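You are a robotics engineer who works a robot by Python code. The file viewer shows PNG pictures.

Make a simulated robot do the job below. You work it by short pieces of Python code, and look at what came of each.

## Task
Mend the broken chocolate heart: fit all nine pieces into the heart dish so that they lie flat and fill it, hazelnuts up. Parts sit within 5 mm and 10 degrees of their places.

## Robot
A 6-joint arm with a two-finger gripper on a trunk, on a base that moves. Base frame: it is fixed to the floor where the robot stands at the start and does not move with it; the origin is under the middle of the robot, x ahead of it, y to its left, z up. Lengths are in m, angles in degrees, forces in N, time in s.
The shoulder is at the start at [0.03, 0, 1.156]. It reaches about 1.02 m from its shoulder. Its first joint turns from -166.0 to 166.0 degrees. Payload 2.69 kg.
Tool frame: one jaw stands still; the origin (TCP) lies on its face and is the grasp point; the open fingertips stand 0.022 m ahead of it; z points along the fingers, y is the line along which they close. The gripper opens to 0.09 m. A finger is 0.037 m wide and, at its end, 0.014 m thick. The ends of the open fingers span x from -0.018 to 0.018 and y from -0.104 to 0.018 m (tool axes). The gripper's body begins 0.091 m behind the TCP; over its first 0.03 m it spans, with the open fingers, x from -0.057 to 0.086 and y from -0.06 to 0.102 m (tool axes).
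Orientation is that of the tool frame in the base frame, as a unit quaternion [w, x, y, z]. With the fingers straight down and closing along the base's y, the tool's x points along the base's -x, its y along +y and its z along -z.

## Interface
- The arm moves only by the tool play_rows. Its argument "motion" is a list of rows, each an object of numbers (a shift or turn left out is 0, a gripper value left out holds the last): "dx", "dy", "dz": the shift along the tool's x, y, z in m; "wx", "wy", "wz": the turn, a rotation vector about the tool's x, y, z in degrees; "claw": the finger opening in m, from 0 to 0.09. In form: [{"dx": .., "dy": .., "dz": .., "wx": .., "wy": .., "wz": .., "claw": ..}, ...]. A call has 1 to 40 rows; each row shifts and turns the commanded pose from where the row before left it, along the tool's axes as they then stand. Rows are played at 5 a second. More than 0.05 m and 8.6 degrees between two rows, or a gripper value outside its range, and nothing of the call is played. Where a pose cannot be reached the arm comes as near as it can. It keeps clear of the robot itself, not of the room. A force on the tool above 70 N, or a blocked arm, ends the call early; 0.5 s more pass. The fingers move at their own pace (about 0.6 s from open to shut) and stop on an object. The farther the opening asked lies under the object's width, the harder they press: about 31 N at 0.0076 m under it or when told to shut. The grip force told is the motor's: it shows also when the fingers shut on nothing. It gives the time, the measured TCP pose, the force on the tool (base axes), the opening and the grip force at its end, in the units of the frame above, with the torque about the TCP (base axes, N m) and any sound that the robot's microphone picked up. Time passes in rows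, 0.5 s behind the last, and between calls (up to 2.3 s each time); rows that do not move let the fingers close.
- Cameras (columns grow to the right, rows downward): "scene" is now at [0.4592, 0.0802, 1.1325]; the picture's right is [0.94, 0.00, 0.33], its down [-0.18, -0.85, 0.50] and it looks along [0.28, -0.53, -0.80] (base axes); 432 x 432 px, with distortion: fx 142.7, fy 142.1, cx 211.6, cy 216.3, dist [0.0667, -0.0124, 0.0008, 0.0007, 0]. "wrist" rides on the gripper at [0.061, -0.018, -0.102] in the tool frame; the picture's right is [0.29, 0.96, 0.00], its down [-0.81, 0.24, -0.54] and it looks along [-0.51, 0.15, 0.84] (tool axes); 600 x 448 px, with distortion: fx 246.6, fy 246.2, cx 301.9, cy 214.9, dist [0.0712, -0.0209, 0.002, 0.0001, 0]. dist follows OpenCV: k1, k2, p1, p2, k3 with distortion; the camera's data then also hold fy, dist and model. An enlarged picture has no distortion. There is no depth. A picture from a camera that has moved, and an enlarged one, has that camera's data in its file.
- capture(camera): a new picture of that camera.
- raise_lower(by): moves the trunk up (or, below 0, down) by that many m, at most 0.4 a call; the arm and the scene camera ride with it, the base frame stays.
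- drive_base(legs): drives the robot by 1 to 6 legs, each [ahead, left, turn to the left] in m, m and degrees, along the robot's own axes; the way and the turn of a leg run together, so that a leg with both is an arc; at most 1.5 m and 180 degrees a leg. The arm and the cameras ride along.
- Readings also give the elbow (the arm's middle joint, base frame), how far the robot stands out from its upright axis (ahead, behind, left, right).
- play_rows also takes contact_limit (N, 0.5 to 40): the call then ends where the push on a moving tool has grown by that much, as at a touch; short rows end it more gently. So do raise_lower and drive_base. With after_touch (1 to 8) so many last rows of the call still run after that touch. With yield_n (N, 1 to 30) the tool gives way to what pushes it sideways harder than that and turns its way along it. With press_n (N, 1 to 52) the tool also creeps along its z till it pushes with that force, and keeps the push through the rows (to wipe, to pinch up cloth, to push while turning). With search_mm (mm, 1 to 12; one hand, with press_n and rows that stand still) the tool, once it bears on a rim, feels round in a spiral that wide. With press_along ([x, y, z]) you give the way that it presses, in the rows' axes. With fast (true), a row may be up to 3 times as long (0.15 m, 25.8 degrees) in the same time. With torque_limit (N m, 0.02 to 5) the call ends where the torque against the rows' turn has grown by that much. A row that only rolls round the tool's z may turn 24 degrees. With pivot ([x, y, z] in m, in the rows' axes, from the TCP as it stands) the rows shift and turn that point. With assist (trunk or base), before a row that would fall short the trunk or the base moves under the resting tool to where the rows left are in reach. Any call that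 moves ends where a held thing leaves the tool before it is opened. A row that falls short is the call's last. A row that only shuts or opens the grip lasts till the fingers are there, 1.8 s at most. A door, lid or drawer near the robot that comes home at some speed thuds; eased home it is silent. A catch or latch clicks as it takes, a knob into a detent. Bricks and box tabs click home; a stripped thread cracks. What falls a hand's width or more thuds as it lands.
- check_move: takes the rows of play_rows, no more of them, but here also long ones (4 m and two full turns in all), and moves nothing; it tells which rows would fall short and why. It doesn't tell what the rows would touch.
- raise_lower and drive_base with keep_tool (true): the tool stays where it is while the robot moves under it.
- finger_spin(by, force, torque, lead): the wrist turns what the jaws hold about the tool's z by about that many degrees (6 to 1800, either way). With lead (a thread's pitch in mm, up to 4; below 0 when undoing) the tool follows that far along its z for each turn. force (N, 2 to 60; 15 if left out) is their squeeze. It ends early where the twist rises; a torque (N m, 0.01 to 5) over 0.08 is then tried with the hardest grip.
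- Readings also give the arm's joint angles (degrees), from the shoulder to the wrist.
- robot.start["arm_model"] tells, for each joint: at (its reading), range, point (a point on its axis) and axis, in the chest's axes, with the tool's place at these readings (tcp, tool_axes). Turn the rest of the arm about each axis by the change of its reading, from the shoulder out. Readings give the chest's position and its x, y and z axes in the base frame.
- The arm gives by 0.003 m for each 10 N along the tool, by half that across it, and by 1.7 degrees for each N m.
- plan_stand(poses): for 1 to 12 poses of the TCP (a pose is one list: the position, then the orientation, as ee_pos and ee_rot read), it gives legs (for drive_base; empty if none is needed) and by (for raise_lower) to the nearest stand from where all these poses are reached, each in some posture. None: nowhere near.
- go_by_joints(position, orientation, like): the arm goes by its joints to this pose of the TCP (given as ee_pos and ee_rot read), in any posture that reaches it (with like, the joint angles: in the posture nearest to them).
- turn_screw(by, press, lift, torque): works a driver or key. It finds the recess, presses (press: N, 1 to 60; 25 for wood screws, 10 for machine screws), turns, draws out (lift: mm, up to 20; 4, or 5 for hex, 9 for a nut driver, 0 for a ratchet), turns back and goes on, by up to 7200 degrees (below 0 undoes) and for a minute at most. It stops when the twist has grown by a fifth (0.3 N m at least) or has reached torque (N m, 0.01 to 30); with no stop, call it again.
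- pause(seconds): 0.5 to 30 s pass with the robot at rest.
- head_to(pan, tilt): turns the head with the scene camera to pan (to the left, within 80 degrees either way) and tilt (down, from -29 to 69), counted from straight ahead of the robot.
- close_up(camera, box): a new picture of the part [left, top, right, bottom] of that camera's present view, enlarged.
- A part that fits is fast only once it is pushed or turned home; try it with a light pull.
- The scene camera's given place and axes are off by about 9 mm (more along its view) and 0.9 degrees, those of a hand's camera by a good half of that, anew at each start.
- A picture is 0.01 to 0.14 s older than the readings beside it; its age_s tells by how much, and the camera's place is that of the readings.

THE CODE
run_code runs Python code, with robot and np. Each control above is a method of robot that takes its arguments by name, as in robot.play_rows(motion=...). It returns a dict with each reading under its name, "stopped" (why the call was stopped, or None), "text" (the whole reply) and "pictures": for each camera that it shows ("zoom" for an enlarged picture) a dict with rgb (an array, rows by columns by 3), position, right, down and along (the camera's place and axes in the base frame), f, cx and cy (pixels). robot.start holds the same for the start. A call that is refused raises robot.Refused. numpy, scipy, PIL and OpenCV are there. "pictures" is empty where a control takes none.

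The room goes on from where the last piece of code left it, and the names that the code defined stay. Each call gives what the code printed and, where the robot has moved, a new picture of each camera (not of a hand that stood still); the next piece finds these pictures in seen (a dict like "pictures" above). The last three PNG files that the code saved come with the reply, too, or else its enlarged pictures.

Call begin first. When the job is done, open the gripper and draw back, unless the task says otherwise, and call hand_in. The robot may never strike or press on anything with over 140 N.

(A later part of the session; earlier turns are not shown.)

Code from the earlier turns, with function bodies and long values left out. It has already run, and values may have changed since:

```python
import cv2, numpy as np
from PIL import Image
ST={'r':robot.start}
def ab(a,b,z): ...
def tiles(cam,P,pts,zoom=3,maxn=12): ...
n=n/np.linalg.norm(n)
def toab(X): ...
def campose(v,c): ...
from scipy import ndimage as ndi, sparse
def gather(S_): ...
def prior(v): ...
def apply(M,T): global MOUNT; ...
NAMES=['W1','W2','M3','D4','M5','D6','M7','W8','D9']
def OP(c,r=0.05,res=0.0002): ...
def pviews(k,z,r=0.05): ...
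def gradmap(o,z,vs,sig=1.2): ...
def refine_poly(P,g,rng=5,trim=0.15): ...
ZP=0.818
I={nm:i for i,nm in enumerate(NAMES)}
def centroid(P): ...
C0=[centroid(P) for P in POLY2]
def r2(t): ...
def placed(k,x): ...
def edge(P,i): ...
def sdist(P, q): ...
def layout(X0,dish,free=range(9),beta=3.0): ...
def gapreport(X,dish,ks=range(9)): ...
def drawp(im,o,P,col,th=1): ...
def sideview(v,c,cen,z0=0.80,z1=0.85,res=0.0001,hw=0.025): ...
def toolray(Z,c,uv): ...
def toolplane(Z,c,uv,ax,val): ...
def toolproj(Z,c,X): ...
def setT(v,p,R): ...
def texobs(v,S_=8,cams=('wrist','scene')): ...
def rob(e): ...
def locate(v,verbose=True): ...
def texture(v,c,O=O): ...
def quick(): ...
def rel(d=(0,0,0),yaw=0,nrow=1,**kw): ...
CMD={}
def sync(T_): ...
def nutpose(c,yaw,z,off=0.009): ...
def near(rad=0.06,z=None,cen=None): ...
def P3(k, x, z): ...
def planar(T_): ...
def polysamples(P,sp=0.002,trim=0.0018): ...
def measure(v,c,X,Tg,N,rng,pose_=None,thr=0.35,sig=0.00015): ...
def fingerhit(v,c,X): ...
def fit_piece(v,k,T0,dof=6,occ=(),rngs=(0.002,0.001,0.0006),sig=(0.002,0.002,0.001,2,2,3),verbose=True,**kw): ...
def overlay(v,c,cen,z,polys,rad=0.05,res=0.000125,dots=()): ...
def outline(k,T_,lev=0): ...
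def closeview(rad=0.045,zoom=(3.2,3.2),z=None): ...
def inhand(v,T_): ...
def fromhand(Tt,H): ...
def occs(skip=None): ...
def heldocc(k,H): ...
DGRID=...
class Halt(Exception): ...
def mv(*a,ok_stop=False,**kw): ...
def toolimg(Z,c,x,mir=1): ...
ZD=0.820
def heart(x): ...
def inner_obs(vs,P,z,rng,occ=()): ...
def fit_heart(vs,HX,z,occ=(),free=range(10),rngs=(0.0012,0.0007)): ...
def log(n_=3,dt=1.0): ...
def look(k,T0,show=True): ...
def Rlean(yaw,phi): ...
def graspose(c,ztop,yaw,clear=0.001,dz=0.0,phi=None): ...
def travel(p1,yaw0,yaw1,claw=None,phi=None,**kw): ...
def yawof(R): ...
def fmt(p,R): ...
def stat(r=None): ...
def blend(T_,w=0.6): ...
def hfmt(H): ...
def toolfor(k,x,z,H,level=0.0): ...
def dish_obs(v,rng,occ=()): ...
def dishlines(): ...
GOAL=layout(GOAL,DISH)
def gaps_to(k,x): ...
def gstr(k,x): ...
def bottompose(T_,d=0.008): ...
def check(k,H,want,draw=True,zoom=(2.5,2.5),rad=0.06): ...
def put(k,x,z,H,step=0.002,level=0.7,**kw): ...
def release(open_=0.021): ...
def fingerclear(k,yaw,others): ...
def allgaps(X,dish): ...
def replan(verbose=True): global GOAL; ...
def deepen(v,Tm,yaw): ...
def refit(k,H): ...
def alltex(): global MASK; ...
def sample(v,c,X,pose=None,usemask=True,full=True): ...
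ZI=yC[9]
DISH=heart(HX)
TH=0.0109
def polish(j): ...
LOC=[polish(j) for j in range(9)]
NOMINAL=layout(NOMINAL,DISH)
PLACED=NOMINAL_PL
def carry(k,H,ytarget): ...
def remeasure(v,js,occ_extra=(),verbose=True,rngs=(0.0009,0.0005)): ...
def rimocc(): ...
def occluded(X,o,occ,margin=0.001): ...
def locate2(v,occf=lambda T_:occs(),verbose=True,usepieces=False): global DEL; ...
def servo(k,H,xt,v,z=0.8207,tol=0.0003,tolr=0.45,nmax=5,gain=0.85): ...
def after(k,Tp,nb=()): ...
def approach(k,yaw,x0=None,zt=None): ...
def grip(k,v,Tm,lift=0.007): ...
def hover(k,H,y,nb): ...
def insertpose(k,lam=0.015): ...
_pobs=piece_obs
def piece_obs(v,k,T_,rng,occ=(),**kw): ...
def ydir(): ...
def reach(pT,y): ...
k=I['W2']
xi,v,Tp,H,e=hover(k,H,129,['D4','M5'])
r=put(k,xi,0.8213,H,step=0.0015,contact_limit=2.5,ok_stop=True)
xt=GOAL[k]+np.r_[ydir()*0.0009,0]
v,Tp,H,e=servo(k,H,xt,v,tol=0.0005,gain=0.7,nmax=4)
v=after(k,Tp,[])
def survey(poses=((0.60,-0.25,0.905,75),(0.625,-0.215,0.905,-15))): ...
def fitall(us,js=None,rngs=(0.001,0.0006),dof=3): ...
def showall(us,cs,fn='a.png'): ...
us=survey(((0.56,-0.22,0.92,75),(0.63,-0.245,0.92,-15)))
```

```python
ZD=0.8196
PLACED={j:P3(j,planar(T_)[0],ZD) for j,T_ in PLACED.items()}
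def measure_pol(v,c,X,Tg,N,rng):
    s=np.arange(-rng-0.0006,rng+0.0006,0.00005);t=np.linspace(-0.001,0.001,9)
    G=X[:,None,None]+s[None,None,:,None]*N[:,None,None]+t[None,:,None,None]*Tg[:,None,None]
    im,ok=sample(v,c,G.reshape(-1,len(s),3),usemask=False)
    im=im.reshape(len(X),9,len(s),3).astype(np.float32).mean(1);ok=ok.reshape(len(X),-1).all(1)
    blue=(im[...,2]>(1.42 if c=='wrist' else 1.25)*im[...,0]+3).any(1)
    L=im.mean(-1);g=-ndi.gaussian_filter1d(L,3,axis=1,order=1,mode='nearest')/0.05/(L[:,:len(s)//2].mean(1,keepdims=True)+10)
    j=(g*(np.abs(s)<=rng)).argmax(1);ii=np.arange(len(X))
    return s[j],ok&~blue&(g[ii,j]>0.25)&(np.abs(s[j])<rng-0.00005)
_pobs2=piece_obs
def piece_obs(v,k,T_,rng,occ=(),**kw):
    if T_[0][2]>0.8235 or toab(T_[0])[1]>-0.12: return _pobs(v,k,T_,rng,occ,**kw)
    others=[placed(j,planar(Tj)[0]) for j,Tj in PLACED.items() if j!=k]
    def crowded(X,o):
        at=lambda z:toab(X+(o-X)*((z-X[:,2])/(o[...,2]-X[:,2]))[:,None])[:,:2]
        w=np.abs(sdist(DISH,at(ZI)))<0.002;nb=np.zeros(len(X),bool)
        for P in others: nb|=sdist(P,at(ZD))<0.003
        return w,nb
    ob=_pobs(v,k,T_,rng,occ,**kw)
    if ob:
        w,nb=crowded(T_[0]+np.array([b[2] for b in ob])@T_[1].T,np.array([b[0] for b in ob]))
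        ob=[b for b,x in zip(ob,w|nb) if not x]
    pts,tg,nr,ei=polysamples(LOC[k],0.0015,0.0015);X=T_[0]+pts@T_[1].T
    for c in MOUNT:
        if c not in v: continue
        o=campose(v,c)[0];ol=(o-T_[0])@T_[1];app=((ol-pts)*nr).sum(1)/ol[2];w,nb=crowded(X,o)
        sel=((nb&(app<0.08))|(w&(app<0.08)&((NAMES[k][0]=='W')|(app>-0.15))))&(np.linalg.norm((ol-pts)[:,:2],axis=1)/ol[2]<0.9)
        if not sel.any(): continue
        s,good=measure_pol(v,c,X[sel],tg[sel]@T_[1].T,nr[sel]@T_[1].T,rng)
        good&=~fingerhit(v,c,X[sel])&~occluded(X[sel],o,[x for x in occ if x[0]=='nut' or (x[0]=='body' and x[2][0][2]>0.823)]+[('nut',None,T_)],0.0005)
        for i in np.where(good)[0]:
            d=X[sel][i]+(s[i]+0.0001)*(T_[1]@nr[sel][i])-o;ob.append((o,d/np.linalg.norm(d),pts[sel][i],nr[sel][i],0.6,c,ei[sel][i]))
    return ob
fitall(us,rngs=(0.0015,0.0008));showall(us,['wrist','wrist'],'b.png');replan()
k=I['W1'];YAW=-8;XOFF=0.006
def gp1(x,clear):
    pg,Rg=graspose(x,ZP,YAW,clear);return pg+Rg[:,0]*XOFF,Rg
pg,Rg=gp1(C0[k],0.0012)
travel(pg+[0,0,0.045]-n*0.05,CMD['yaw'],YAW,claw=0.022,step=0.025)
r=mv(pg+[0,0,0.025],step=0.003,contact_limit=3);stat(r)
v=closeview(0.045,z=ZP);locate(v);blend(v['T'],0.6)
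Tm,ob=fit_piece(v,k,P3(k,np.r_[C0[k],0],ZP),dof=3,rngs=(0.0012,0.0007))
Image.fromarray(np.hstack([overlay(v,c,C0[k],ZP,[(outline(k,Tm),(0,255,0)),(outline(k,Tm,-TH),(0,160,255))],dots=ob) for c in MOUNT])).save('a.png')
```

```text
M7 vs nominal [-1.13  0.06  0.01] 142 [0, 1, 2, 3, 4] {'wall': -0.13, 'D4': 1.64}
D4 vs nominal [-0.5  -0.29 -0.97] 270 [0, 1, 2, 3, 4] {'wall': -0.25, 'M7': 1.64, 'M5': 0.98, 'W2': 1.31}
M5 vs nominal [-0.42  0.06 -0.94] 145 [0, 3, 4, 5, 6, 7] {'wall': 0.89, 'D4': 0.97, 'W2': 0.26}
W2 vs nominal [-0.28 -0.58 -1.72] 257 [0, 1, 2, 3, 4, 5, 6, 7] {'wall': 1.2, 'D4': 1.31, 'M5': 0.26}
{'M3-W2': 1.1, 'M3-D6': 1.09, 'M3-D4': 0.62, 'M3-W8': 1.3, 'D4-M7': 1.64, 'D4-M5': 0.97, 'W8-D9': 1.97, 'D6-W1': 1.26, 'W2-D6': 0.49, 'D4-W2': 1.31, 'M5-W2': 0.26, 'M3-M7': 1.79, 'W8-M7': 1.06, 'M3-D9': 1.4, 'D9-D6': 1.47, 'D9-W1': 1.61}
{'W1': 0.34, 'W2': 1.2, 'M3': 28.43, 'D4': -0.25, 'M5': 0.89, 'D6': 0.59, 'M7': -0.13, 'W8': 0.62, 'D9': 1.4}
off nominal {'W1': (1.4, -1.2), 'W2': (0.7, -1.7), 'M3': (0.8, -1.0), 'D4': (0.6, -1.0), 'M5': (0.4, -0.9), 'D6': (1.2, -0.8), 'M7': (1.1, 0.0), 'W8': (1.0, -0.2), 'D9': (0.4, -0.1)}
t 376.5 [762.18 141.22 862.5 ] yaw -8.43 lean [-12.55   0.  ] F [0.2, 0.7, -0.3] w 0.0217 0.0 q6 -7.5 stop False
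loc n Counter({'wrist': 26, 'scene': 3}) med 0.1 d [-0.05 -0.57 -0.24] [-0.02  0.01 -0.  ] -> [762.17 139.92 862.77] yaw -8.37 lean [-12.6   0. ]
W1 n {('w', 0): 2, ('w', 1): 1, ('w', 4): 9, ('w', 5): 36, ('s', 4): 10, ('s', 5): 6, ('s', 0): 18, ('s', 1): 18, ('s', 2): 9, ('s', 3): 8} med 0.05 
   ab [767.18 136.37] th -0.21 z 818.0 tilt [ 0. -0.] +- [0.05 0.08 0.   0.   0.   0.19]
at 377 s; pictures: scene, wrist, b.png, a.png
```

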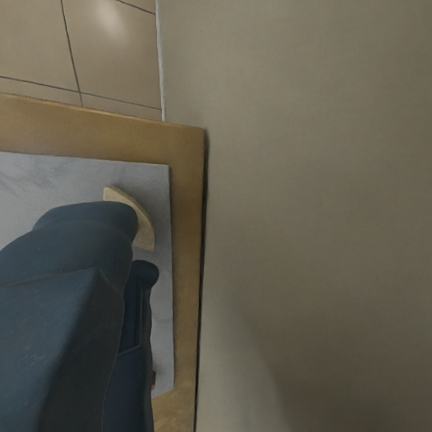

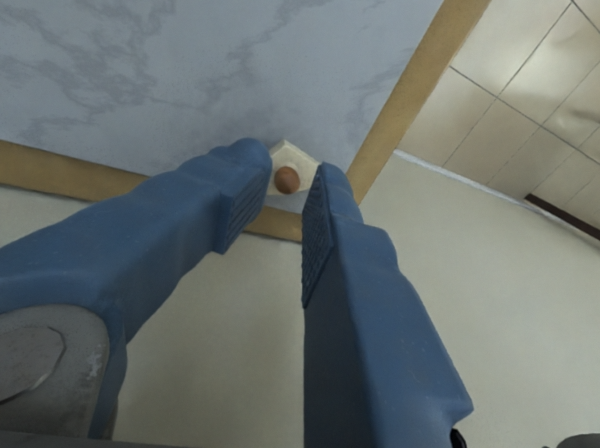

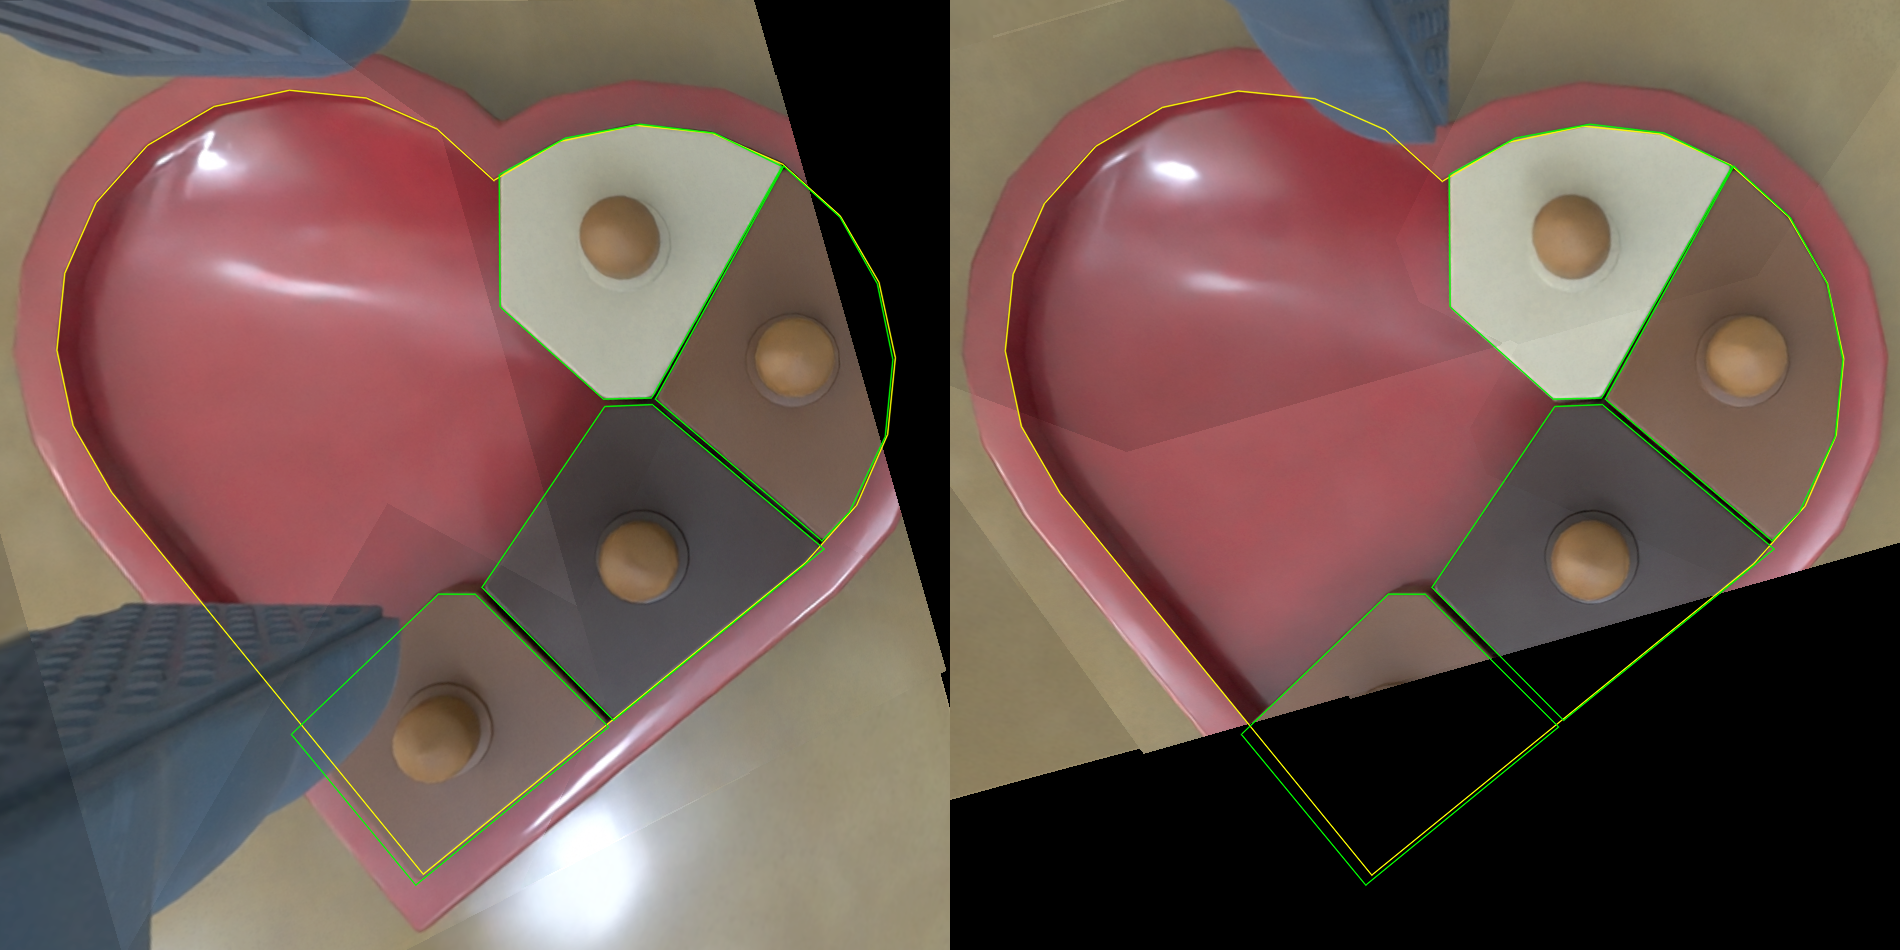

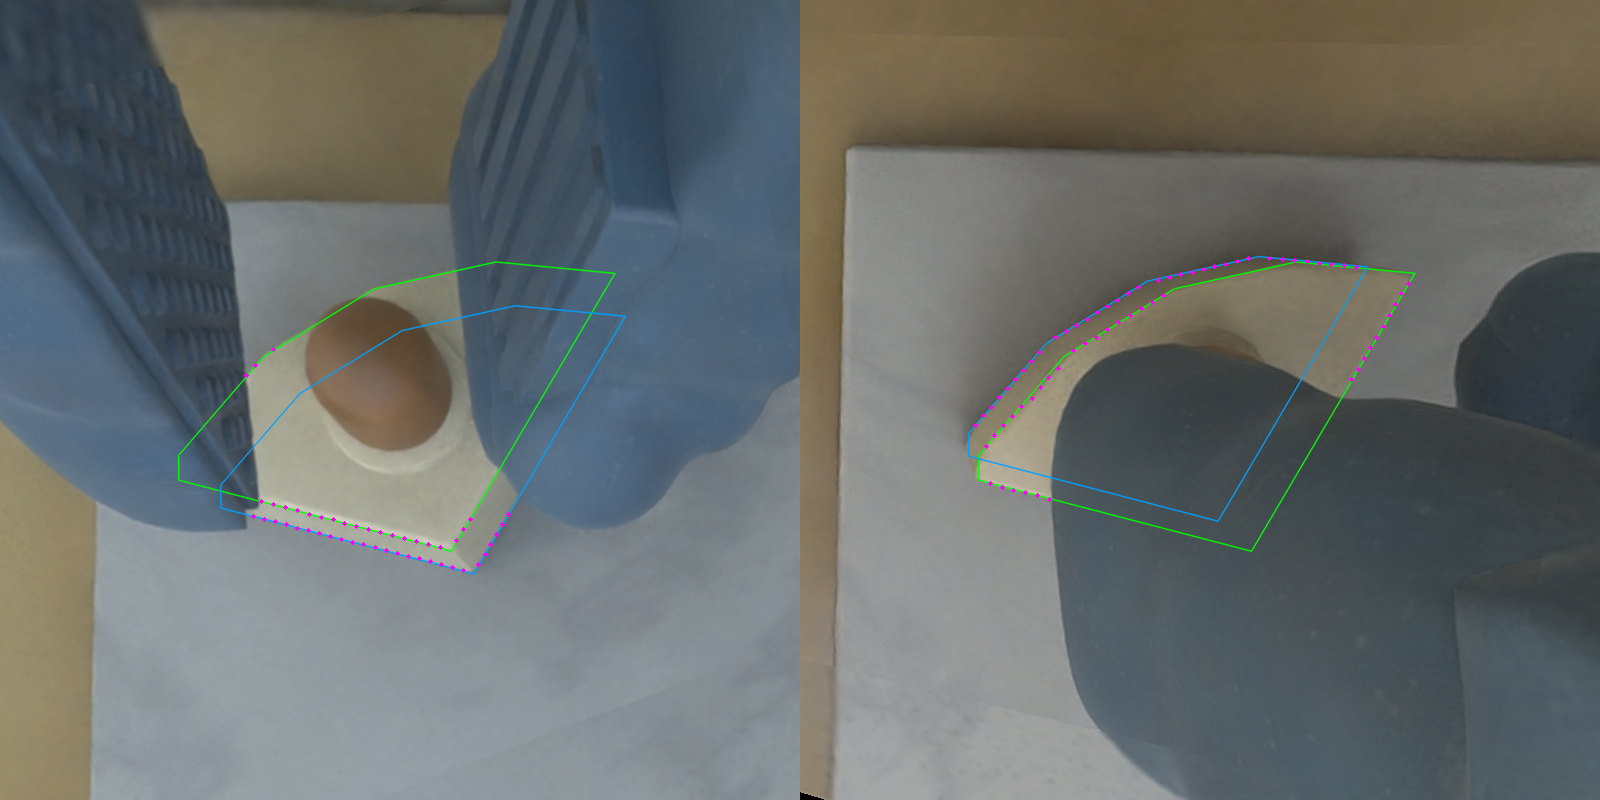

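```python
blend(v['T'],0.5);pg,Rg=gp1(planar(Tm)[0],0.0013)
r=mv(pg+[0,0,0.0003],Rg,step=0.0015,contact_limit=2.5,ok_stop=True);stat(r)
v=quick();locate(v,False);print(hfmt(inhand(v,Tm)),'F',ST['r']['ft_force'])
d=v['T'][0][2]-Tm[0][2]
if d>0.0231 and ST['r']['ft_force'][2]<1.5:
    mv(CMD['p']-[0,0,d-0.0225],step=0.0005,contact_limit=3,ok_stop=True);v=quick();locate(v,False);print(' deeper',hfmt(inhand(v,Tm)),ST['r']['ft_force'])
H=grip(k,v,Tm)
```

```text
t 380.6 [759.87 141.34 841.4 ] yaw -7.87 lean [-13.02  -0.14] F [-0.8, 0.3, 0.5] w 0.0217 0.0 q6 -8.5 stop False
inhand [-6.18 -6.35 23.45] tilt [-0.07 -0.09] rot -7.00 F [-0.7, -0.2, 0.6]
 deeper inhand [-5.55 -6.03 23.25] tilt [-0.09 -0.11] rot -6.99 [-0.2, 0.6, 0.6]
t 384.1 [760.06 141.8  840.8 ] yaw -7.88 lean [-13.37  -0.23] F [0.1, -0.2, 2.3] w 0.0127 18.2 q6 -8.8 stop False
t 385.5 [760.38 140.95 847.  ] yaw -7.87 lean [-13.25  -0.13] F [0.4, -0.7, -0.1] w 0.0127 18.0 q6 -8.7 stop False
W1 n {('w', 2): 1, ('w', 5): 20, ('w', 4): 1, ('s', 3): 1, ('s', 5): 2, ('s', 0): 12, ('s', 1): 12, ('s', 2): 9} med 0.09 
   ab [767.16 136.25] th -0.53 z 825.3 tilt [0.72 1.26] +- [0.16 0.19 0.23 1.14 1.06 0.41]
inhand [-5.56 -5.47 22.22] tilt [-0.99  1.38] rot -7.29
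at 386 s; pictures: scene, wrist, a.png
```

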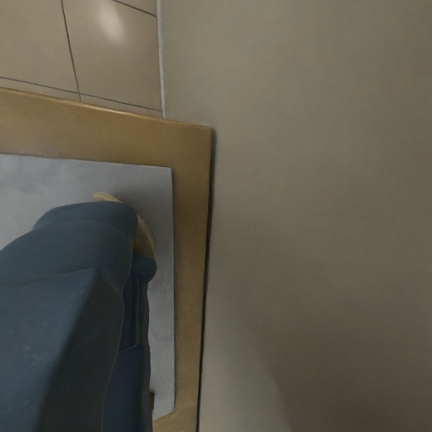

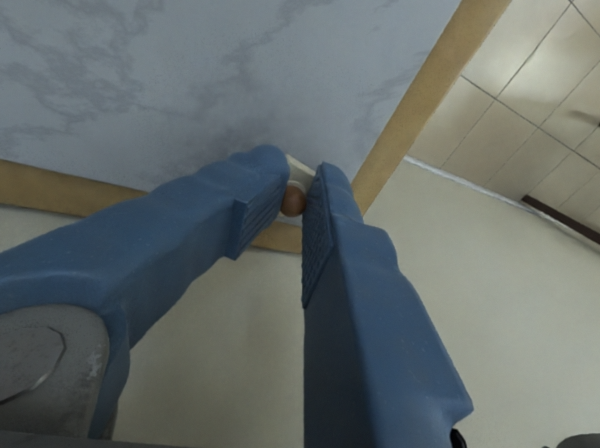

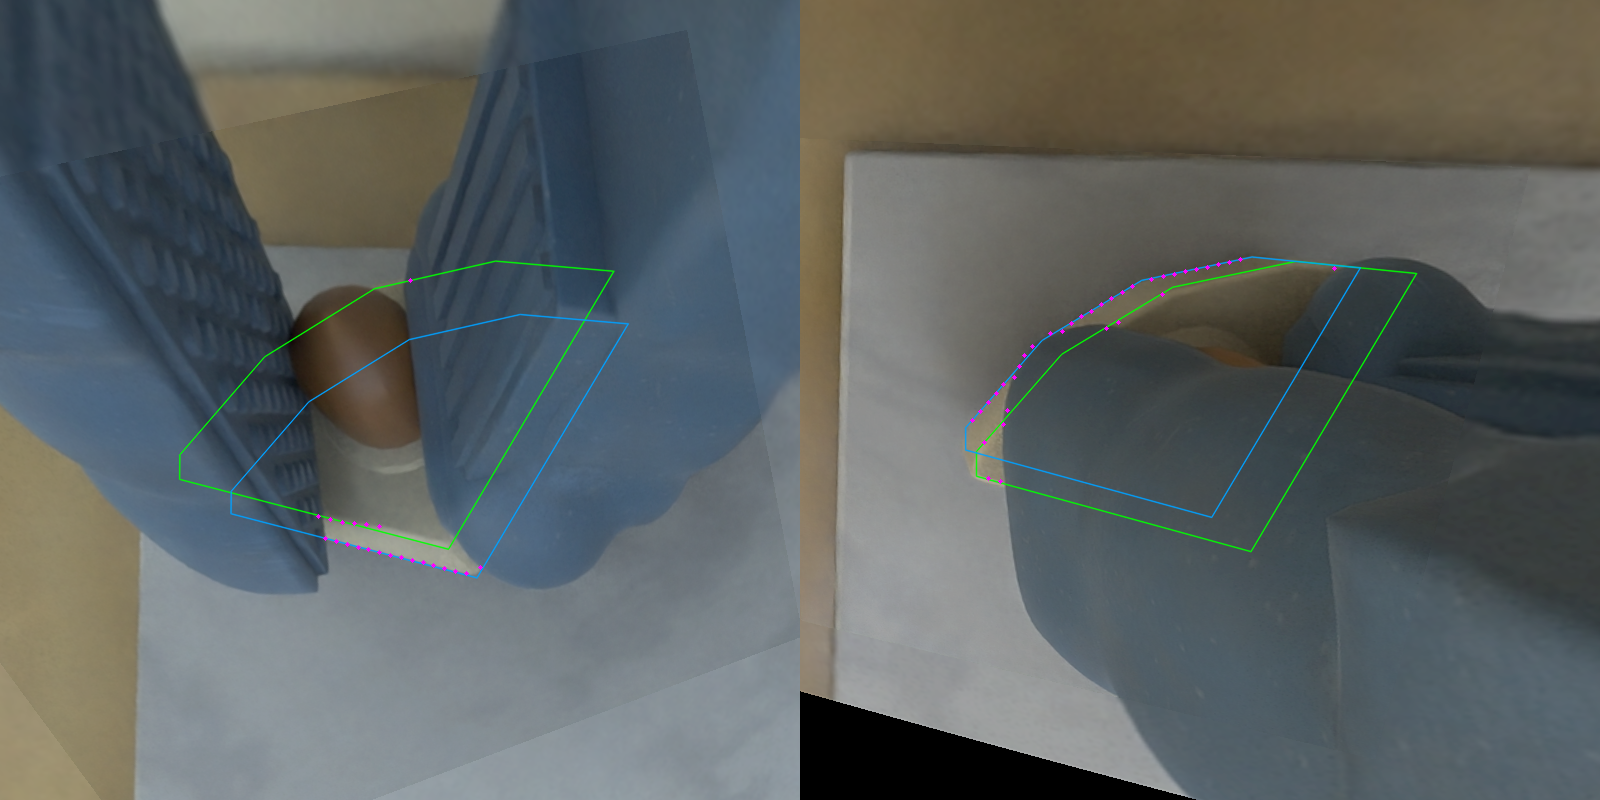

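```python
mv(CMD['p']-n*0.03+[0,0,0.005],step=0.008);p=CMD['p'].copy();p[2]=0.884;mv(p-n*0.03,step=0.008)
xi,v,Tp,H,e=hover(k,H,-9,[])
```

```text
t 393.1 [ 623.35 -173.26  882.6 ] yaw -9.36 lean [-12.68  -0.11] F [-0.4, 0.4, 0.5] w 0.0127 18.5 q6 -37.0 stop False
loc2 tex 130 edges 68 med 0.05 dish off [-0.33 -0.31] 0.05 -> [ 624.04 -172.59  882.16] yaw -9.36 lean [-12.71  -0.13]
ins [-3.   -0.33 -0.25] {'wall': 3.1} goal {'wall': 0.34} finger clear (np.float64(29.935724790449683), 'W2')
loc2 tex 117 edges 58 med 0.1 dish off [-0.21 -0.33] 0.06 -> [ 624.72 -171.86  855.57] yaw -9.35 lean [-13.84  -0.8 ]
  err mm [1.14 0.44] deg 0.37 top z 833.47 tilt [0.3  0.55] gaps {'wall': 2.11} | inhand [-5.62 -5.47 22.1 ] tilt [-1.15  1.36] rot -7.11 64 cmd-true [-1.02 -0.49  1.67]
at 396 s; pictures: scene, wrist, a.png
```

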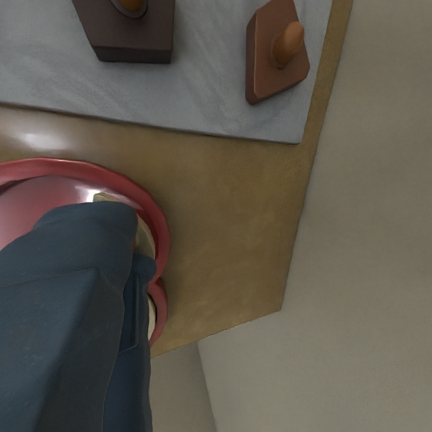

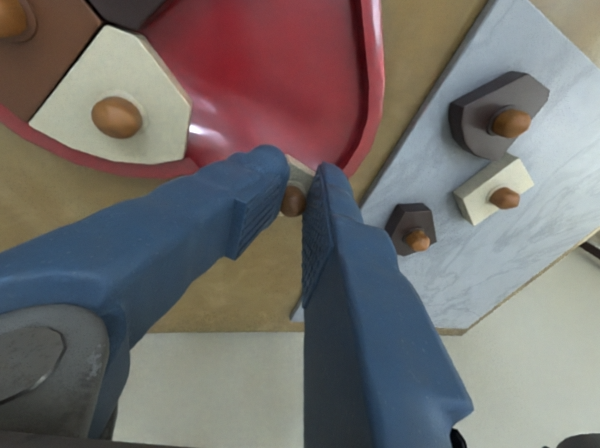

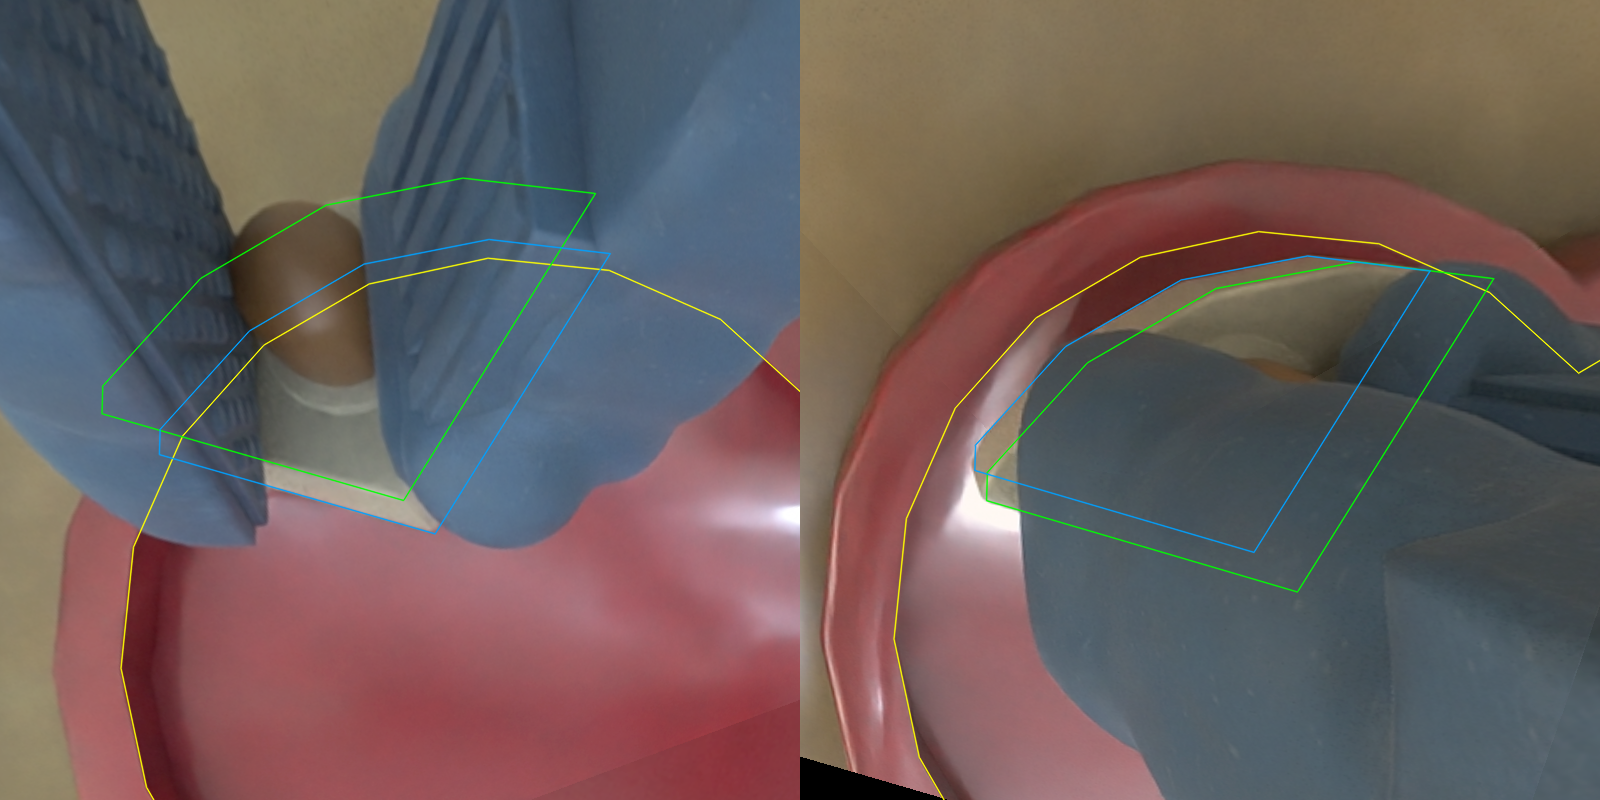

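```python
blend(v['T'],0.6)
r=put(k,xi,0.8213,H,step=0.0015,contact_limit=2.5,ok_stop=True);stat(r)
xt=GOAL[k]+np.r_[ydir()*0.0005+[-0.0003,0],0];print(gstr(k,xt))
r=put(k,xt+[-0.0008,0,0],0.821,H,step=0.001,contact_limit=2.5,ok_stop=True)
v,Tp,H,e=check(k,H,xt,draw=False)
v,Tp,H,e=servo(k,H,xt,v,z=0.8204,tol=0.0004,gain=0.7,nmax=5)
release();v=after(k,Tp,['W2']);replan()
```

```text
t 398.0 [ 623.11 -173.12  843.1 ] yaw -9.81 lean [-14.48  -0.72] F [1.1, -0.2, 0.3] w 0.0127 17.7 q6 -40.0 stop False
{'wall': 0.85}
loc2 tex 107 edges 53 med 0.06 dish off [-0.26 -0.41] 0.07 -> [ 625.36 -171.46  842.66] yaw -9.30 lean [-13.99  -0.64]
  err mm [-0.96  0.12] deg 0.09 top z 820.54 tilt [0.6  0.38] gaps {'wall': 1.75} | inhand [-5.64 -5.45 22.1 ] tilt [-1.28  1.31] rot -6.98 40 cmd-true [ 0.07 -0.08  0.45]
loc2 tex 116 edges 58 med 0.1 dish off [-0.29 -0.35] 0.07 -> [ 626.33 -171.16  842.03] yaw -9.34 lean [-13.96  -1.08]
  err mm [0.27 0.42] deg 0.14 top z 819.96 tilt [0.27 0.34] gaps {'wall': 0.67} | inhand [-5.69 -5.46 22.1 ] tilt [-1.38  1.28] rot -6.89 40 cmd-true [-0.14 -0.38  0.46]
   F [0.2, 0.0, -0.3]
loc2 tex 111 edges 57 med 0.09 dish off [-0.29 -0.4 ] 0.08 -> [ 626.48 -171.83  842.37] yaw -9.34 lean [-14.01  -1.1 ]
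  err mm [ 0.37 -0.29] deg 0.23 top z 820.28 tilt [0.37 0.28] gaps {'wall': 0.32} | inhand [-5.64 -5.52 22.12] tilt [-1.5   1.26] rot -6.80 37 cmd-true [-0.35  0.31  0.11]
   F [-0.2, 0.1, 0.2]
loc2 tex 110 edges 53 med 0.1 dish off [-0.29 -0.46] 0.07 -> [ 625.35 -171.98  843.2 ] yaw -9.82 lean [-14.07  -1.02]
  err mm [-0.84 -0.54] deg -0.23 top z 821.06 tilt [0.54 0.2 ] gaps {'wall': 1.48} | inhand [-5.64 -5.6  22.15] tilt [-1.58  1.22] rot -6.78 38 cmd-true [ 0.79  0.54 -0.71]
   F [0.8, -0.7, 0.1]
loc2 tex 112 edges 53 med 0.09 dish off [-0.31 -0.46] 0.07 -> [ 625.56 -171.65  842.61] yaw -9.83 lean [-14.07  -1.01]
  err mm [-0.6  -0.15] deg -0.27 top z 820.51 tilt [0.67 0.16] gaps {'wall': 1.43} | inhand [-5.7  -5.55 22.1 ] tilt [-1.7   1.17] rot -6.82 40 cmd-true [ 0.56  0.29 -0.09]
   F [0.8, 0.1, 0.4]
loc2 tex 110 edges 53 med 0.1 dish off [-0.26 -0.49] 0.06 -> [ 626.81 -171.35  842.31] yaw -9.33 lean [-13.63  -1.26]
  err mm [0.82 0.04] deg 0.1 top z 820.28 tilt [0.48 0.63] gaps {'wall': 0.09} | inhand [-5.69 -5.49 22.11] tilt [-1.8   1.22] rot -6.94 39 cmd-true [-0.78 -0.05  0.14]
   F [-0.5, 0.1, -0.3]
t 406.6 [ 626.16 -172.53  842.5 ] yaw -9.37 lean [-13.68  -1.07] F [0.8, 0.0, -0.1] w 0.0208 0.1 q6 -39.6 stop False
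loc2 tex 118 edges 57 med 0.05 dish off [-0.3  -0.34] 0.07 -> [ 626.11 -168.78  865.72] yaw -9.42 lean [-13.68  -1.  ]
  re W1 [-0.04  0.03 -0.44] 95 5 {'wall': 0.09}
  re W2 [-0.12  0.3  -0.  ] 118 7 {'wall': 1.27, 'D4': 1.2, 'M5': 0.46}
W1 vs goal [ 0.47  0.17 -0.33]
{'M3-W2': 1.2, 'M3-D6': 1.33, 'M3-D4': 0.63, 'M3-W8': 1.13, 'D4-M7': 1.64, 'D4-M5': 0.97, 'W8-D9': 2.0, 'D6-W1': 1.45, 'W2-D6': 0.35, 'D4-W2': 1.2, 'M5-W2': 0.46, 'M3-M7': 1.49, 'W8-M7': 1.21, 'M3-D9': 1.4, 'D9-D6': 1.36, 'D9-W1': 1.93}
{'W1': 0.09, 'W2': 1.27, 'M3': 28.75, 'D4': -0.25, 'M5': 0.89, 'D6': 0.66, 'M7': -0.13, 'W8': 0.55, 'D9': 1.37}
off nominal {'W1': (1.5, -1.5), 'W2': (0.5, -1.7), 'M3': (1.0, -1.2), 'D4': (0.6, -1.0), 'M5': (0.4, -0.9), 'D6': (1.1, -1.0), 'M7': (1.1, 0.0), 'W8': (1.0, -0.4), 'D9': (0.4, -0.3)}
at 409 s; pictures: scene, wrist, a.png
```

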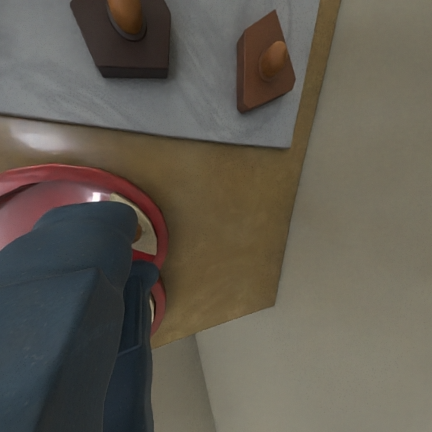

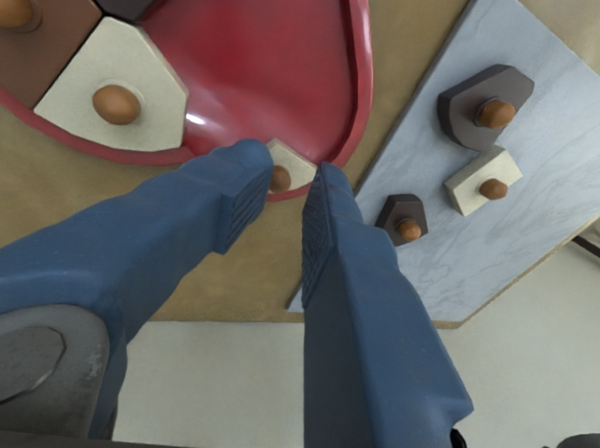

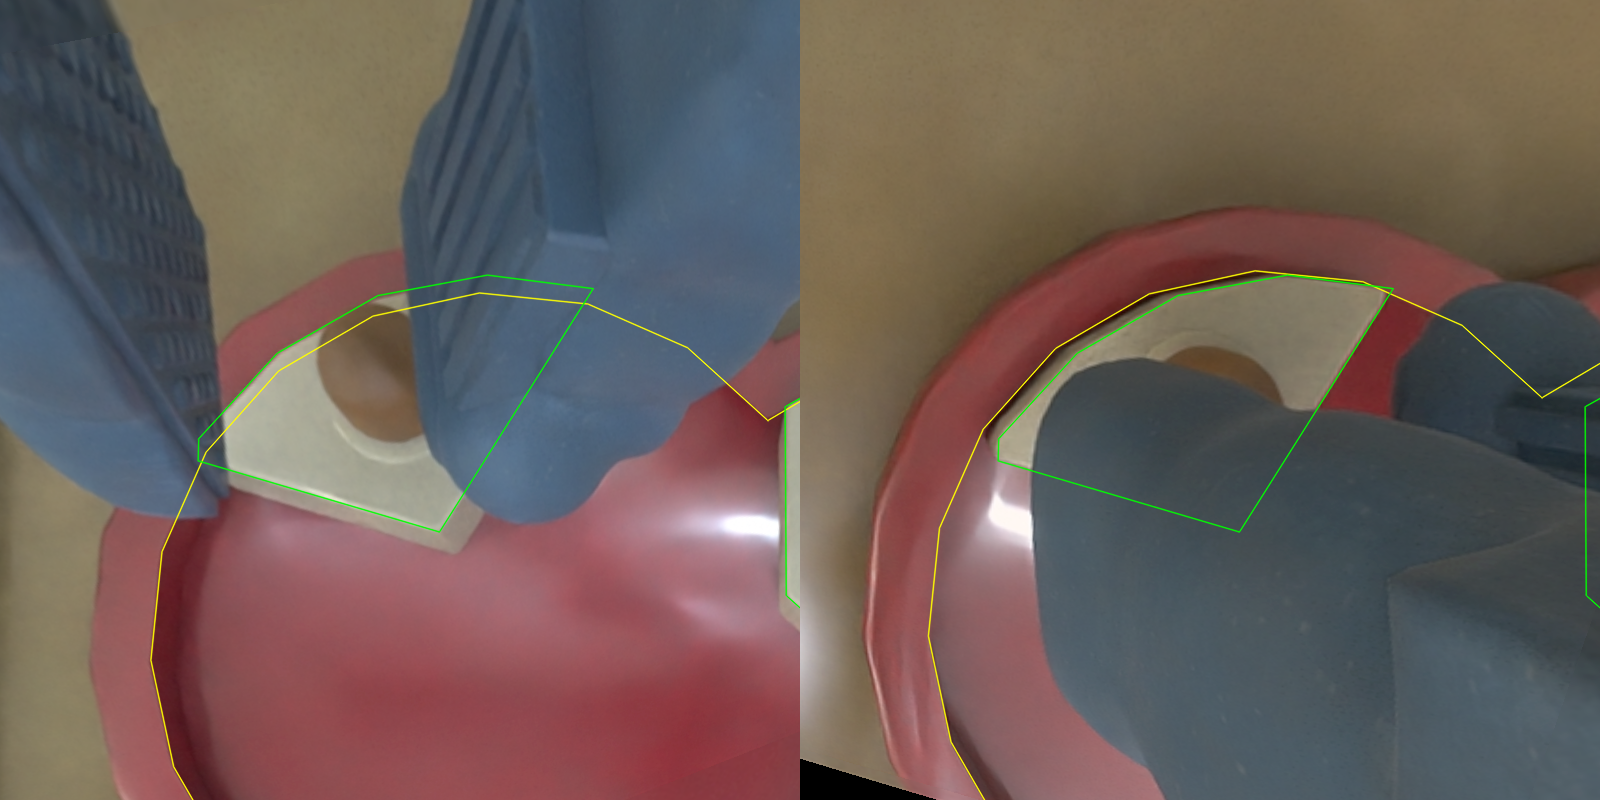

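```python
k=I['D6'];YAW=133
mv(CMD['p']+[0,0,0.025],step=0.01);CMD['yaw']=yawof(CMD['R'])
v,Tm=approach(k,YAW);H=grip(k,v,Tm)
```

```text
loc n Counter({'wrist': 51, 'scene': 42}) med 0.24 d [ 0.09 -0.02  0.05] [-0.03 -0.02  0.04] -> [646.34 -58.48 861.18] yaw 133.27 lean [-13.31   0.21]
seen vs map [ 0.13 -0.19 -0.55] 123
STOP stopped in row 11: the force on the tool changed by as much as was asked; the commanded pose now lies on the row's line, as far along as the tool got
t 420.0 [647.08 -58.52 840.1 ] yaw 133.15 lean [-12.8   -0.09] F [-1.0, 0.6, 2.0] w 0.0206 0.1 q6 -139.2 stop True
inhand [ 0.73 -5.54 22.89] tilt [ 0.1  -0.25] rot -148.49 F [0.3, -0.3, 2.4]
t 422.4 [646.78 -59.74 841.1 ] yaw 133.24 lean [-12.75  -0.25] F [-0.2, 0.3, 2.5] w 0.0128 18.6 q6 -139.5 stop False
t 423.9 [646.53 -59.18 846.9 ] yaw 133.25 lean [-12.85  -0.2 ] F [-0.4, -1.0, 0.0] w 0.0128 17.7 q6 -139.8 stop False
D6 n {('w', 3): 9, ('w', 5): 10, ('w', 2): 26, ('s', 3): 4, ('s', 4): 22, ('s', 5): 23} med 0.11 
   ab [649.87 -56.78] th -0.13 z 825.06 tilt [ 0.91 -2.14] +- [0.09 0.14 0.16 0.92 0.78 0.31]
inhand [ 0.8  -4.5  22.74] tilt [1.72 1.03] rot -148.03
at 424 s; pictures: scene, wrist, a.png
```

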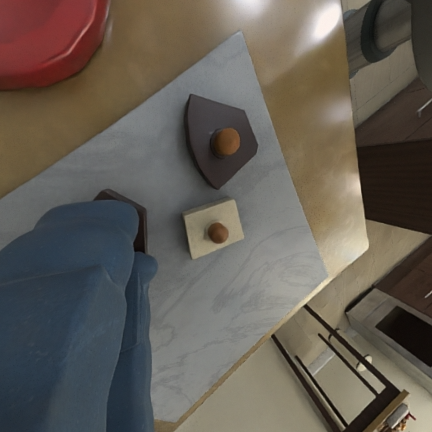

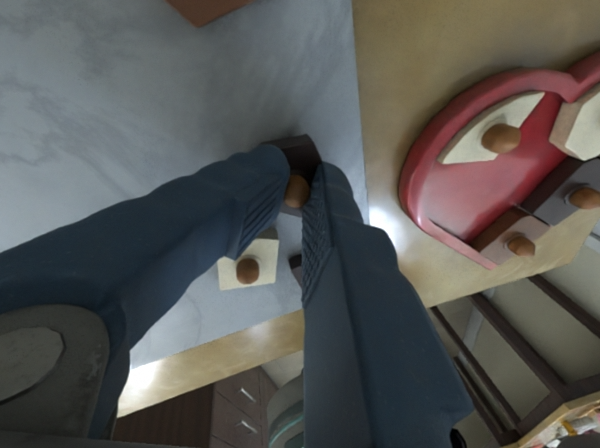

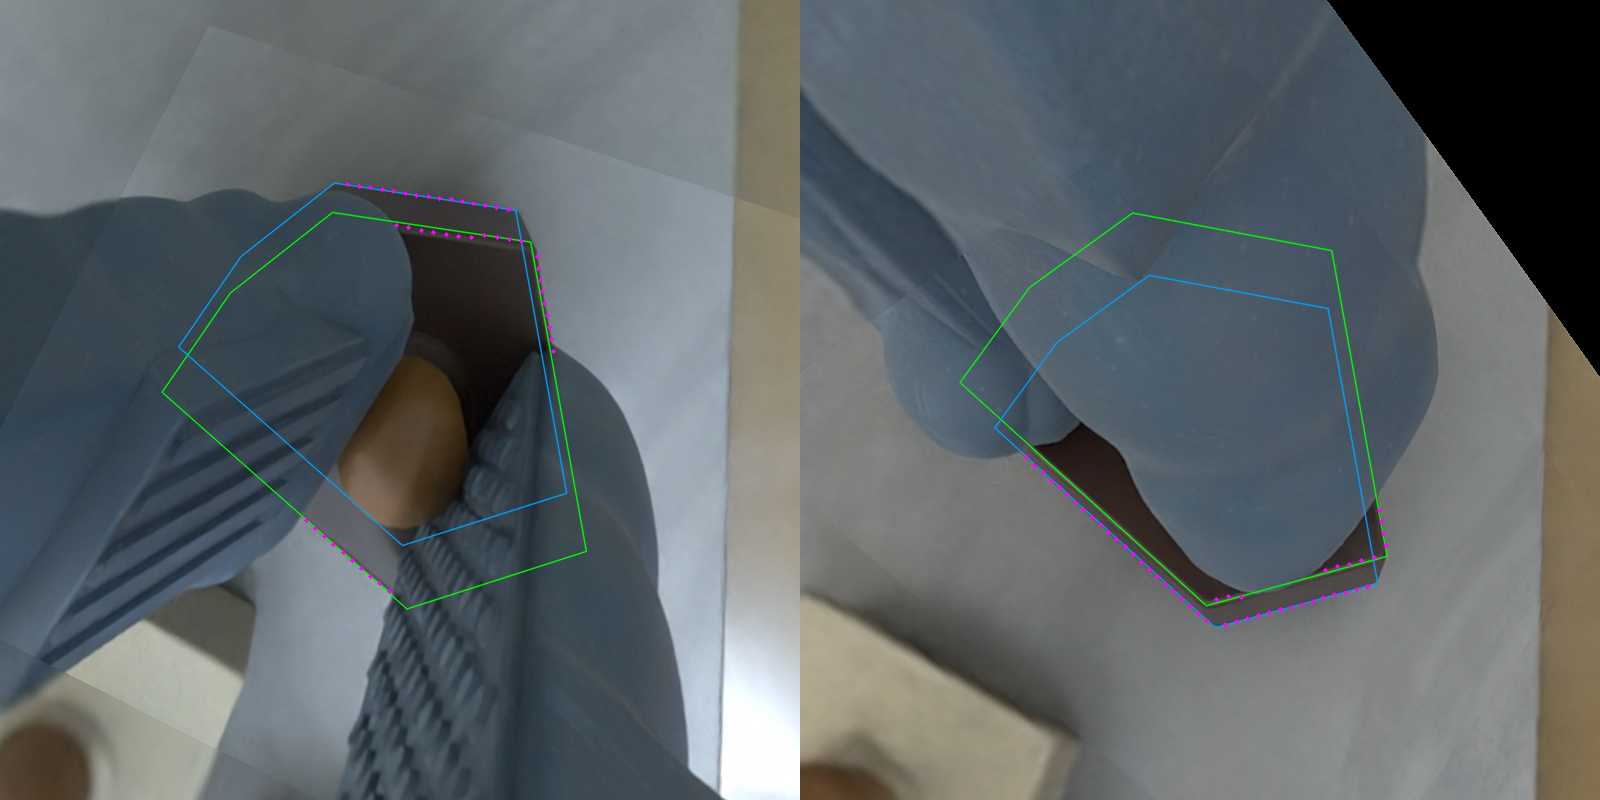

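```python
xi,v,Tp,H,e=hover(k,H,53,['W1','W2'])
```

```text
t 428.8 [ 610.46 -203.41  883.8 ] yaw 53.12 lean [-12.89   0.36] F [-0.4, -0.6, -1.2] w 0.0128 18.2 q6 -87.9 stop False
loc2 tex 91 edges 33 med 0.05 dish off [-0.25 -0.26] 0.05 -> [ 609.58 -203.26  883.88] yaw 53.05 lean [-12.91   0.38]
  re W1 [-0.28 -0.06 -0.45] 107 6 {'wall': 0.47}
  re W2 [ 0.2  -0.38  0.02] 99 8 {'wall': 1.09, 'D4': 1.39, 'M5': 0.23}
ins [-4.6   1.86 -0.58] {'wall': 5.11, 'W2': 2.62, 'W1': 2.58} goal {'wall': 0.49, 'W2': 0.5, 'W1': 1.22} finger clear (np.float64(9.363207054780105), 'W1')
loc2 tex 66 edges 33 med 0.06 dish off [-0.28 -0.34] 0.04 -> [ 610.47 -203.55  858.53] yaw 53.07 lean [-13.67   1.27]
  err mm [ 1.1  -0.03] deg 0.21 top z 835.91 tilt [-0.33  0.33] gaps {'wall': 4.3, 'W2': 2.56, 'W1': 1.93} | inhand [ 0.87 -4.76 22.59] tilt [1.1 1.1] rot -148.06 99 cmd-true [-0.89 -0.24 -0.76]
at 432 s; pictures: scene, wrist, a.png
```

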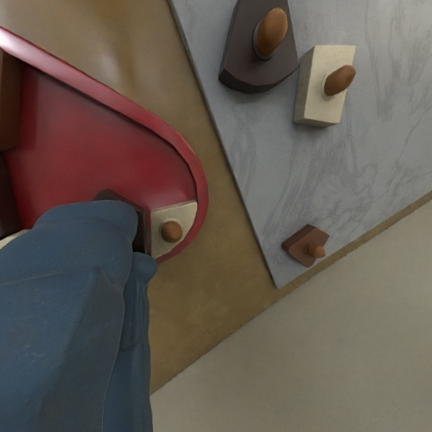

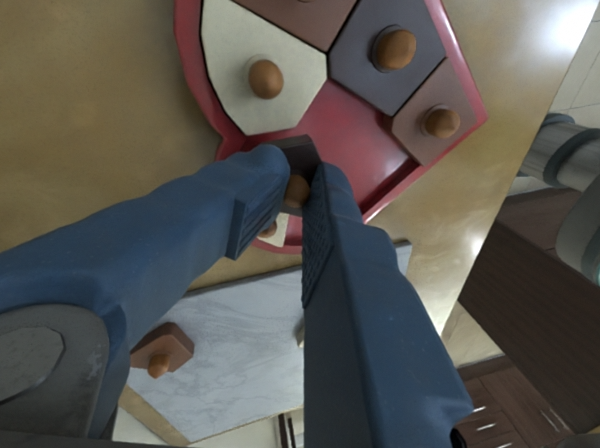

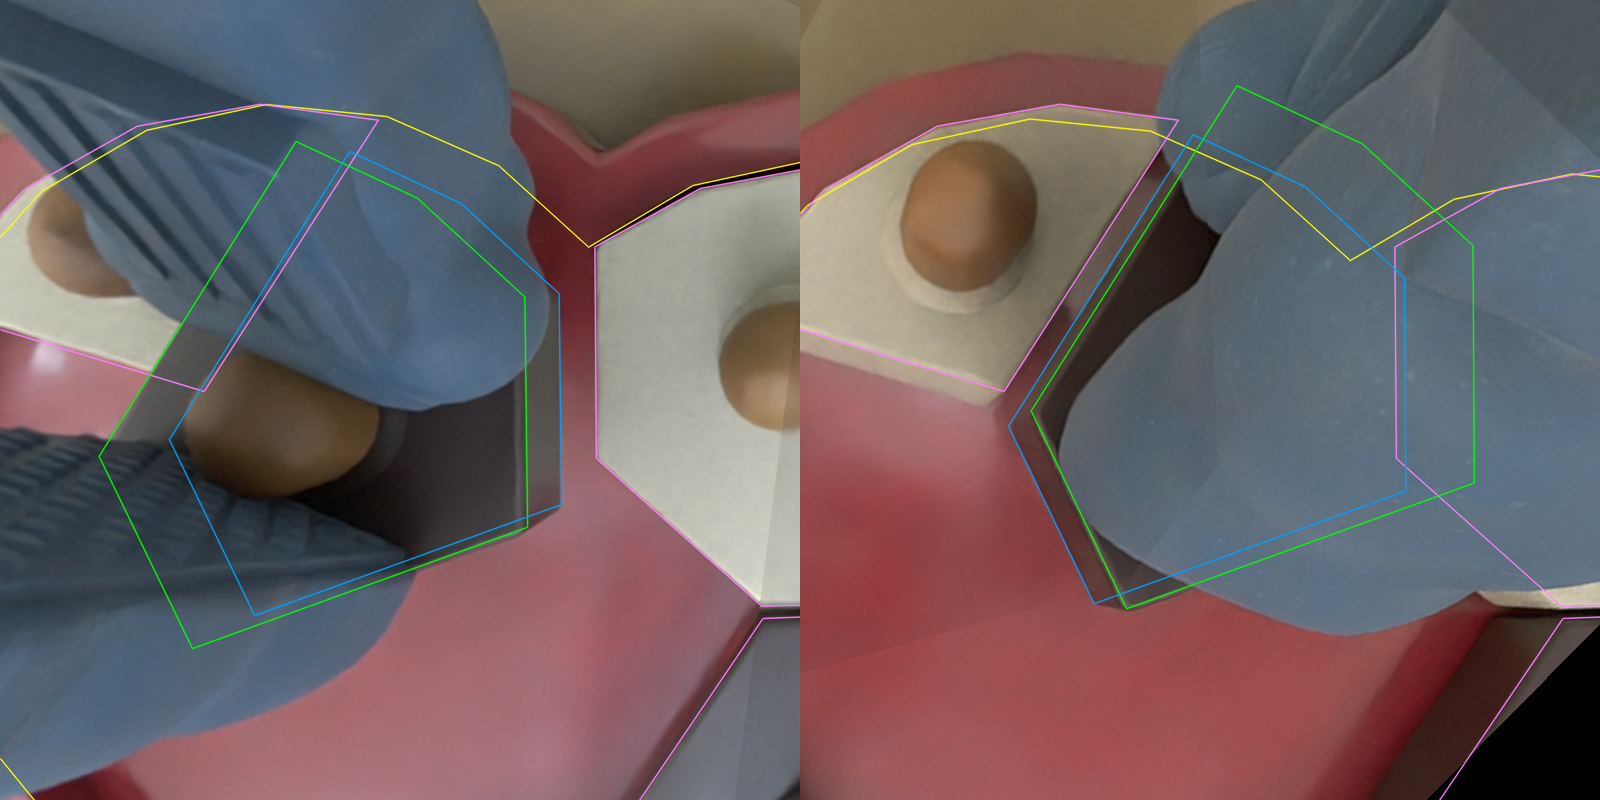

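```python
blend(v['T'],0.6)
r=put(k,xi,0.8213,H,step=0.0015,contact_limit=2.5,ok_stop=True);stat(r)
if r['stopped']: raise Halt('touch')
xt=GOAL[k]+np.r_[ydir()*0.0003,0];print(gstr(k,xt))
r=put(k,xt+(xi-GOAL[k])*0.25,0.821,H,step=0.001,contact_limit=2.5,ok_stop=True)
v,Tp,H,e=check(k,H,xt,draw=False)
v,Tp,H,e=servo(k,H,xt,v,z=0.8204,tol=0.0005,tolr=0.6,gain=0.55,nmax=5)
```

```text
t 434.0 [ 609.8  -202.44  843.  ] yaw 53.13 lean [-13.77   0.82] F [-0.6, 0.6, -0.5] w 0.0128 18.2 q6 -87.5 stop False
{'wall': 0.78, 'W2': 0.63, 'W1': 1.27}
loc2 tex 53 edges 27 med 0.14 dish off [-0.22 -0.36] 0.01 -> [ 612.37 -204.63  842.88] yaw 53.59 lean [-13.81   0.76]
  err mm [-1.13  1.1 ] deg -0.41 top z 820.23 tilt [-0.45 -0.23] gaps {'wall': 2.39, 'W2': 1.84, 'W1': 1.11} | inhand [ 0.69 -4.83 22.59] tilt [1.15 1.14] rot -148.08 50 cmd-true [ 0.09 -0.49  0.76]
loc2 tex 57 edges 32 med 0.05 dish off [-0.29 -0.3 ] -0.03 -> [ 614.06 -205.66  843.25] yaw 54.09 lean [-13.88   0.75]
  err mm [0.56 0.11] deg 0.14 top z 820.67 tilt [-0.43 -0.25] gaps {'wall': 0.41, 'W2': 0.69, 'W1': 0.82} | inhand [ 0.7  -4.84 22.52] tilt [1.14 1.19] rot -148.03 49 cmd-true [-0.58 -0.08 -0.21]
   F [0.7, -0.4, 0.6]
loc2 tex 54 edges 32 med 0.06 dish off [-0.31 -0.31] -0.03 -> [ 614.04 -205.67  843.23] yaw 54.10 lean [-13.87   0.75]
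  err mm [0.54 0.09] deg 0.13 top z 820.67 tilt [-0.46 -0.2 ] gaps {'wall': 0.42, 'W2': 0.67, 'W1': 0.85} | inhand [ 0.71 -4.82 22.5 ] tilt [1.11 1.23] rot -148.06 49 cmd-true [-0.55 -0.06 -0.25]
   F [-0.1, 0.3, 0.0]
loc2 tex 55 edges 32 med 0.08 dish off [-0.23 -0.25] -0.0 -> [ 613.44 -205.48  842.53] yaw 54.09 lean [-13.88   0.76]
  err mm [-0.11  0.31] deg 0.09 top z 819.98 tilt [-0.5 -0.2] gaps {'wall': 1.06, 'W2': 0.92, 'W1': 1.03} | inhand [ 0.69 -4.77 22.49] tilt [1.14 1.27] rot -148.08 51 cmd-true [ 0.07 -0.26  0.43]
   F [0.3, 0.5, 0.2]
at 439 s; pictures: scene, wrist, 1027_zoom.png, 1032_zoom.png, 1033_zoom.png
```

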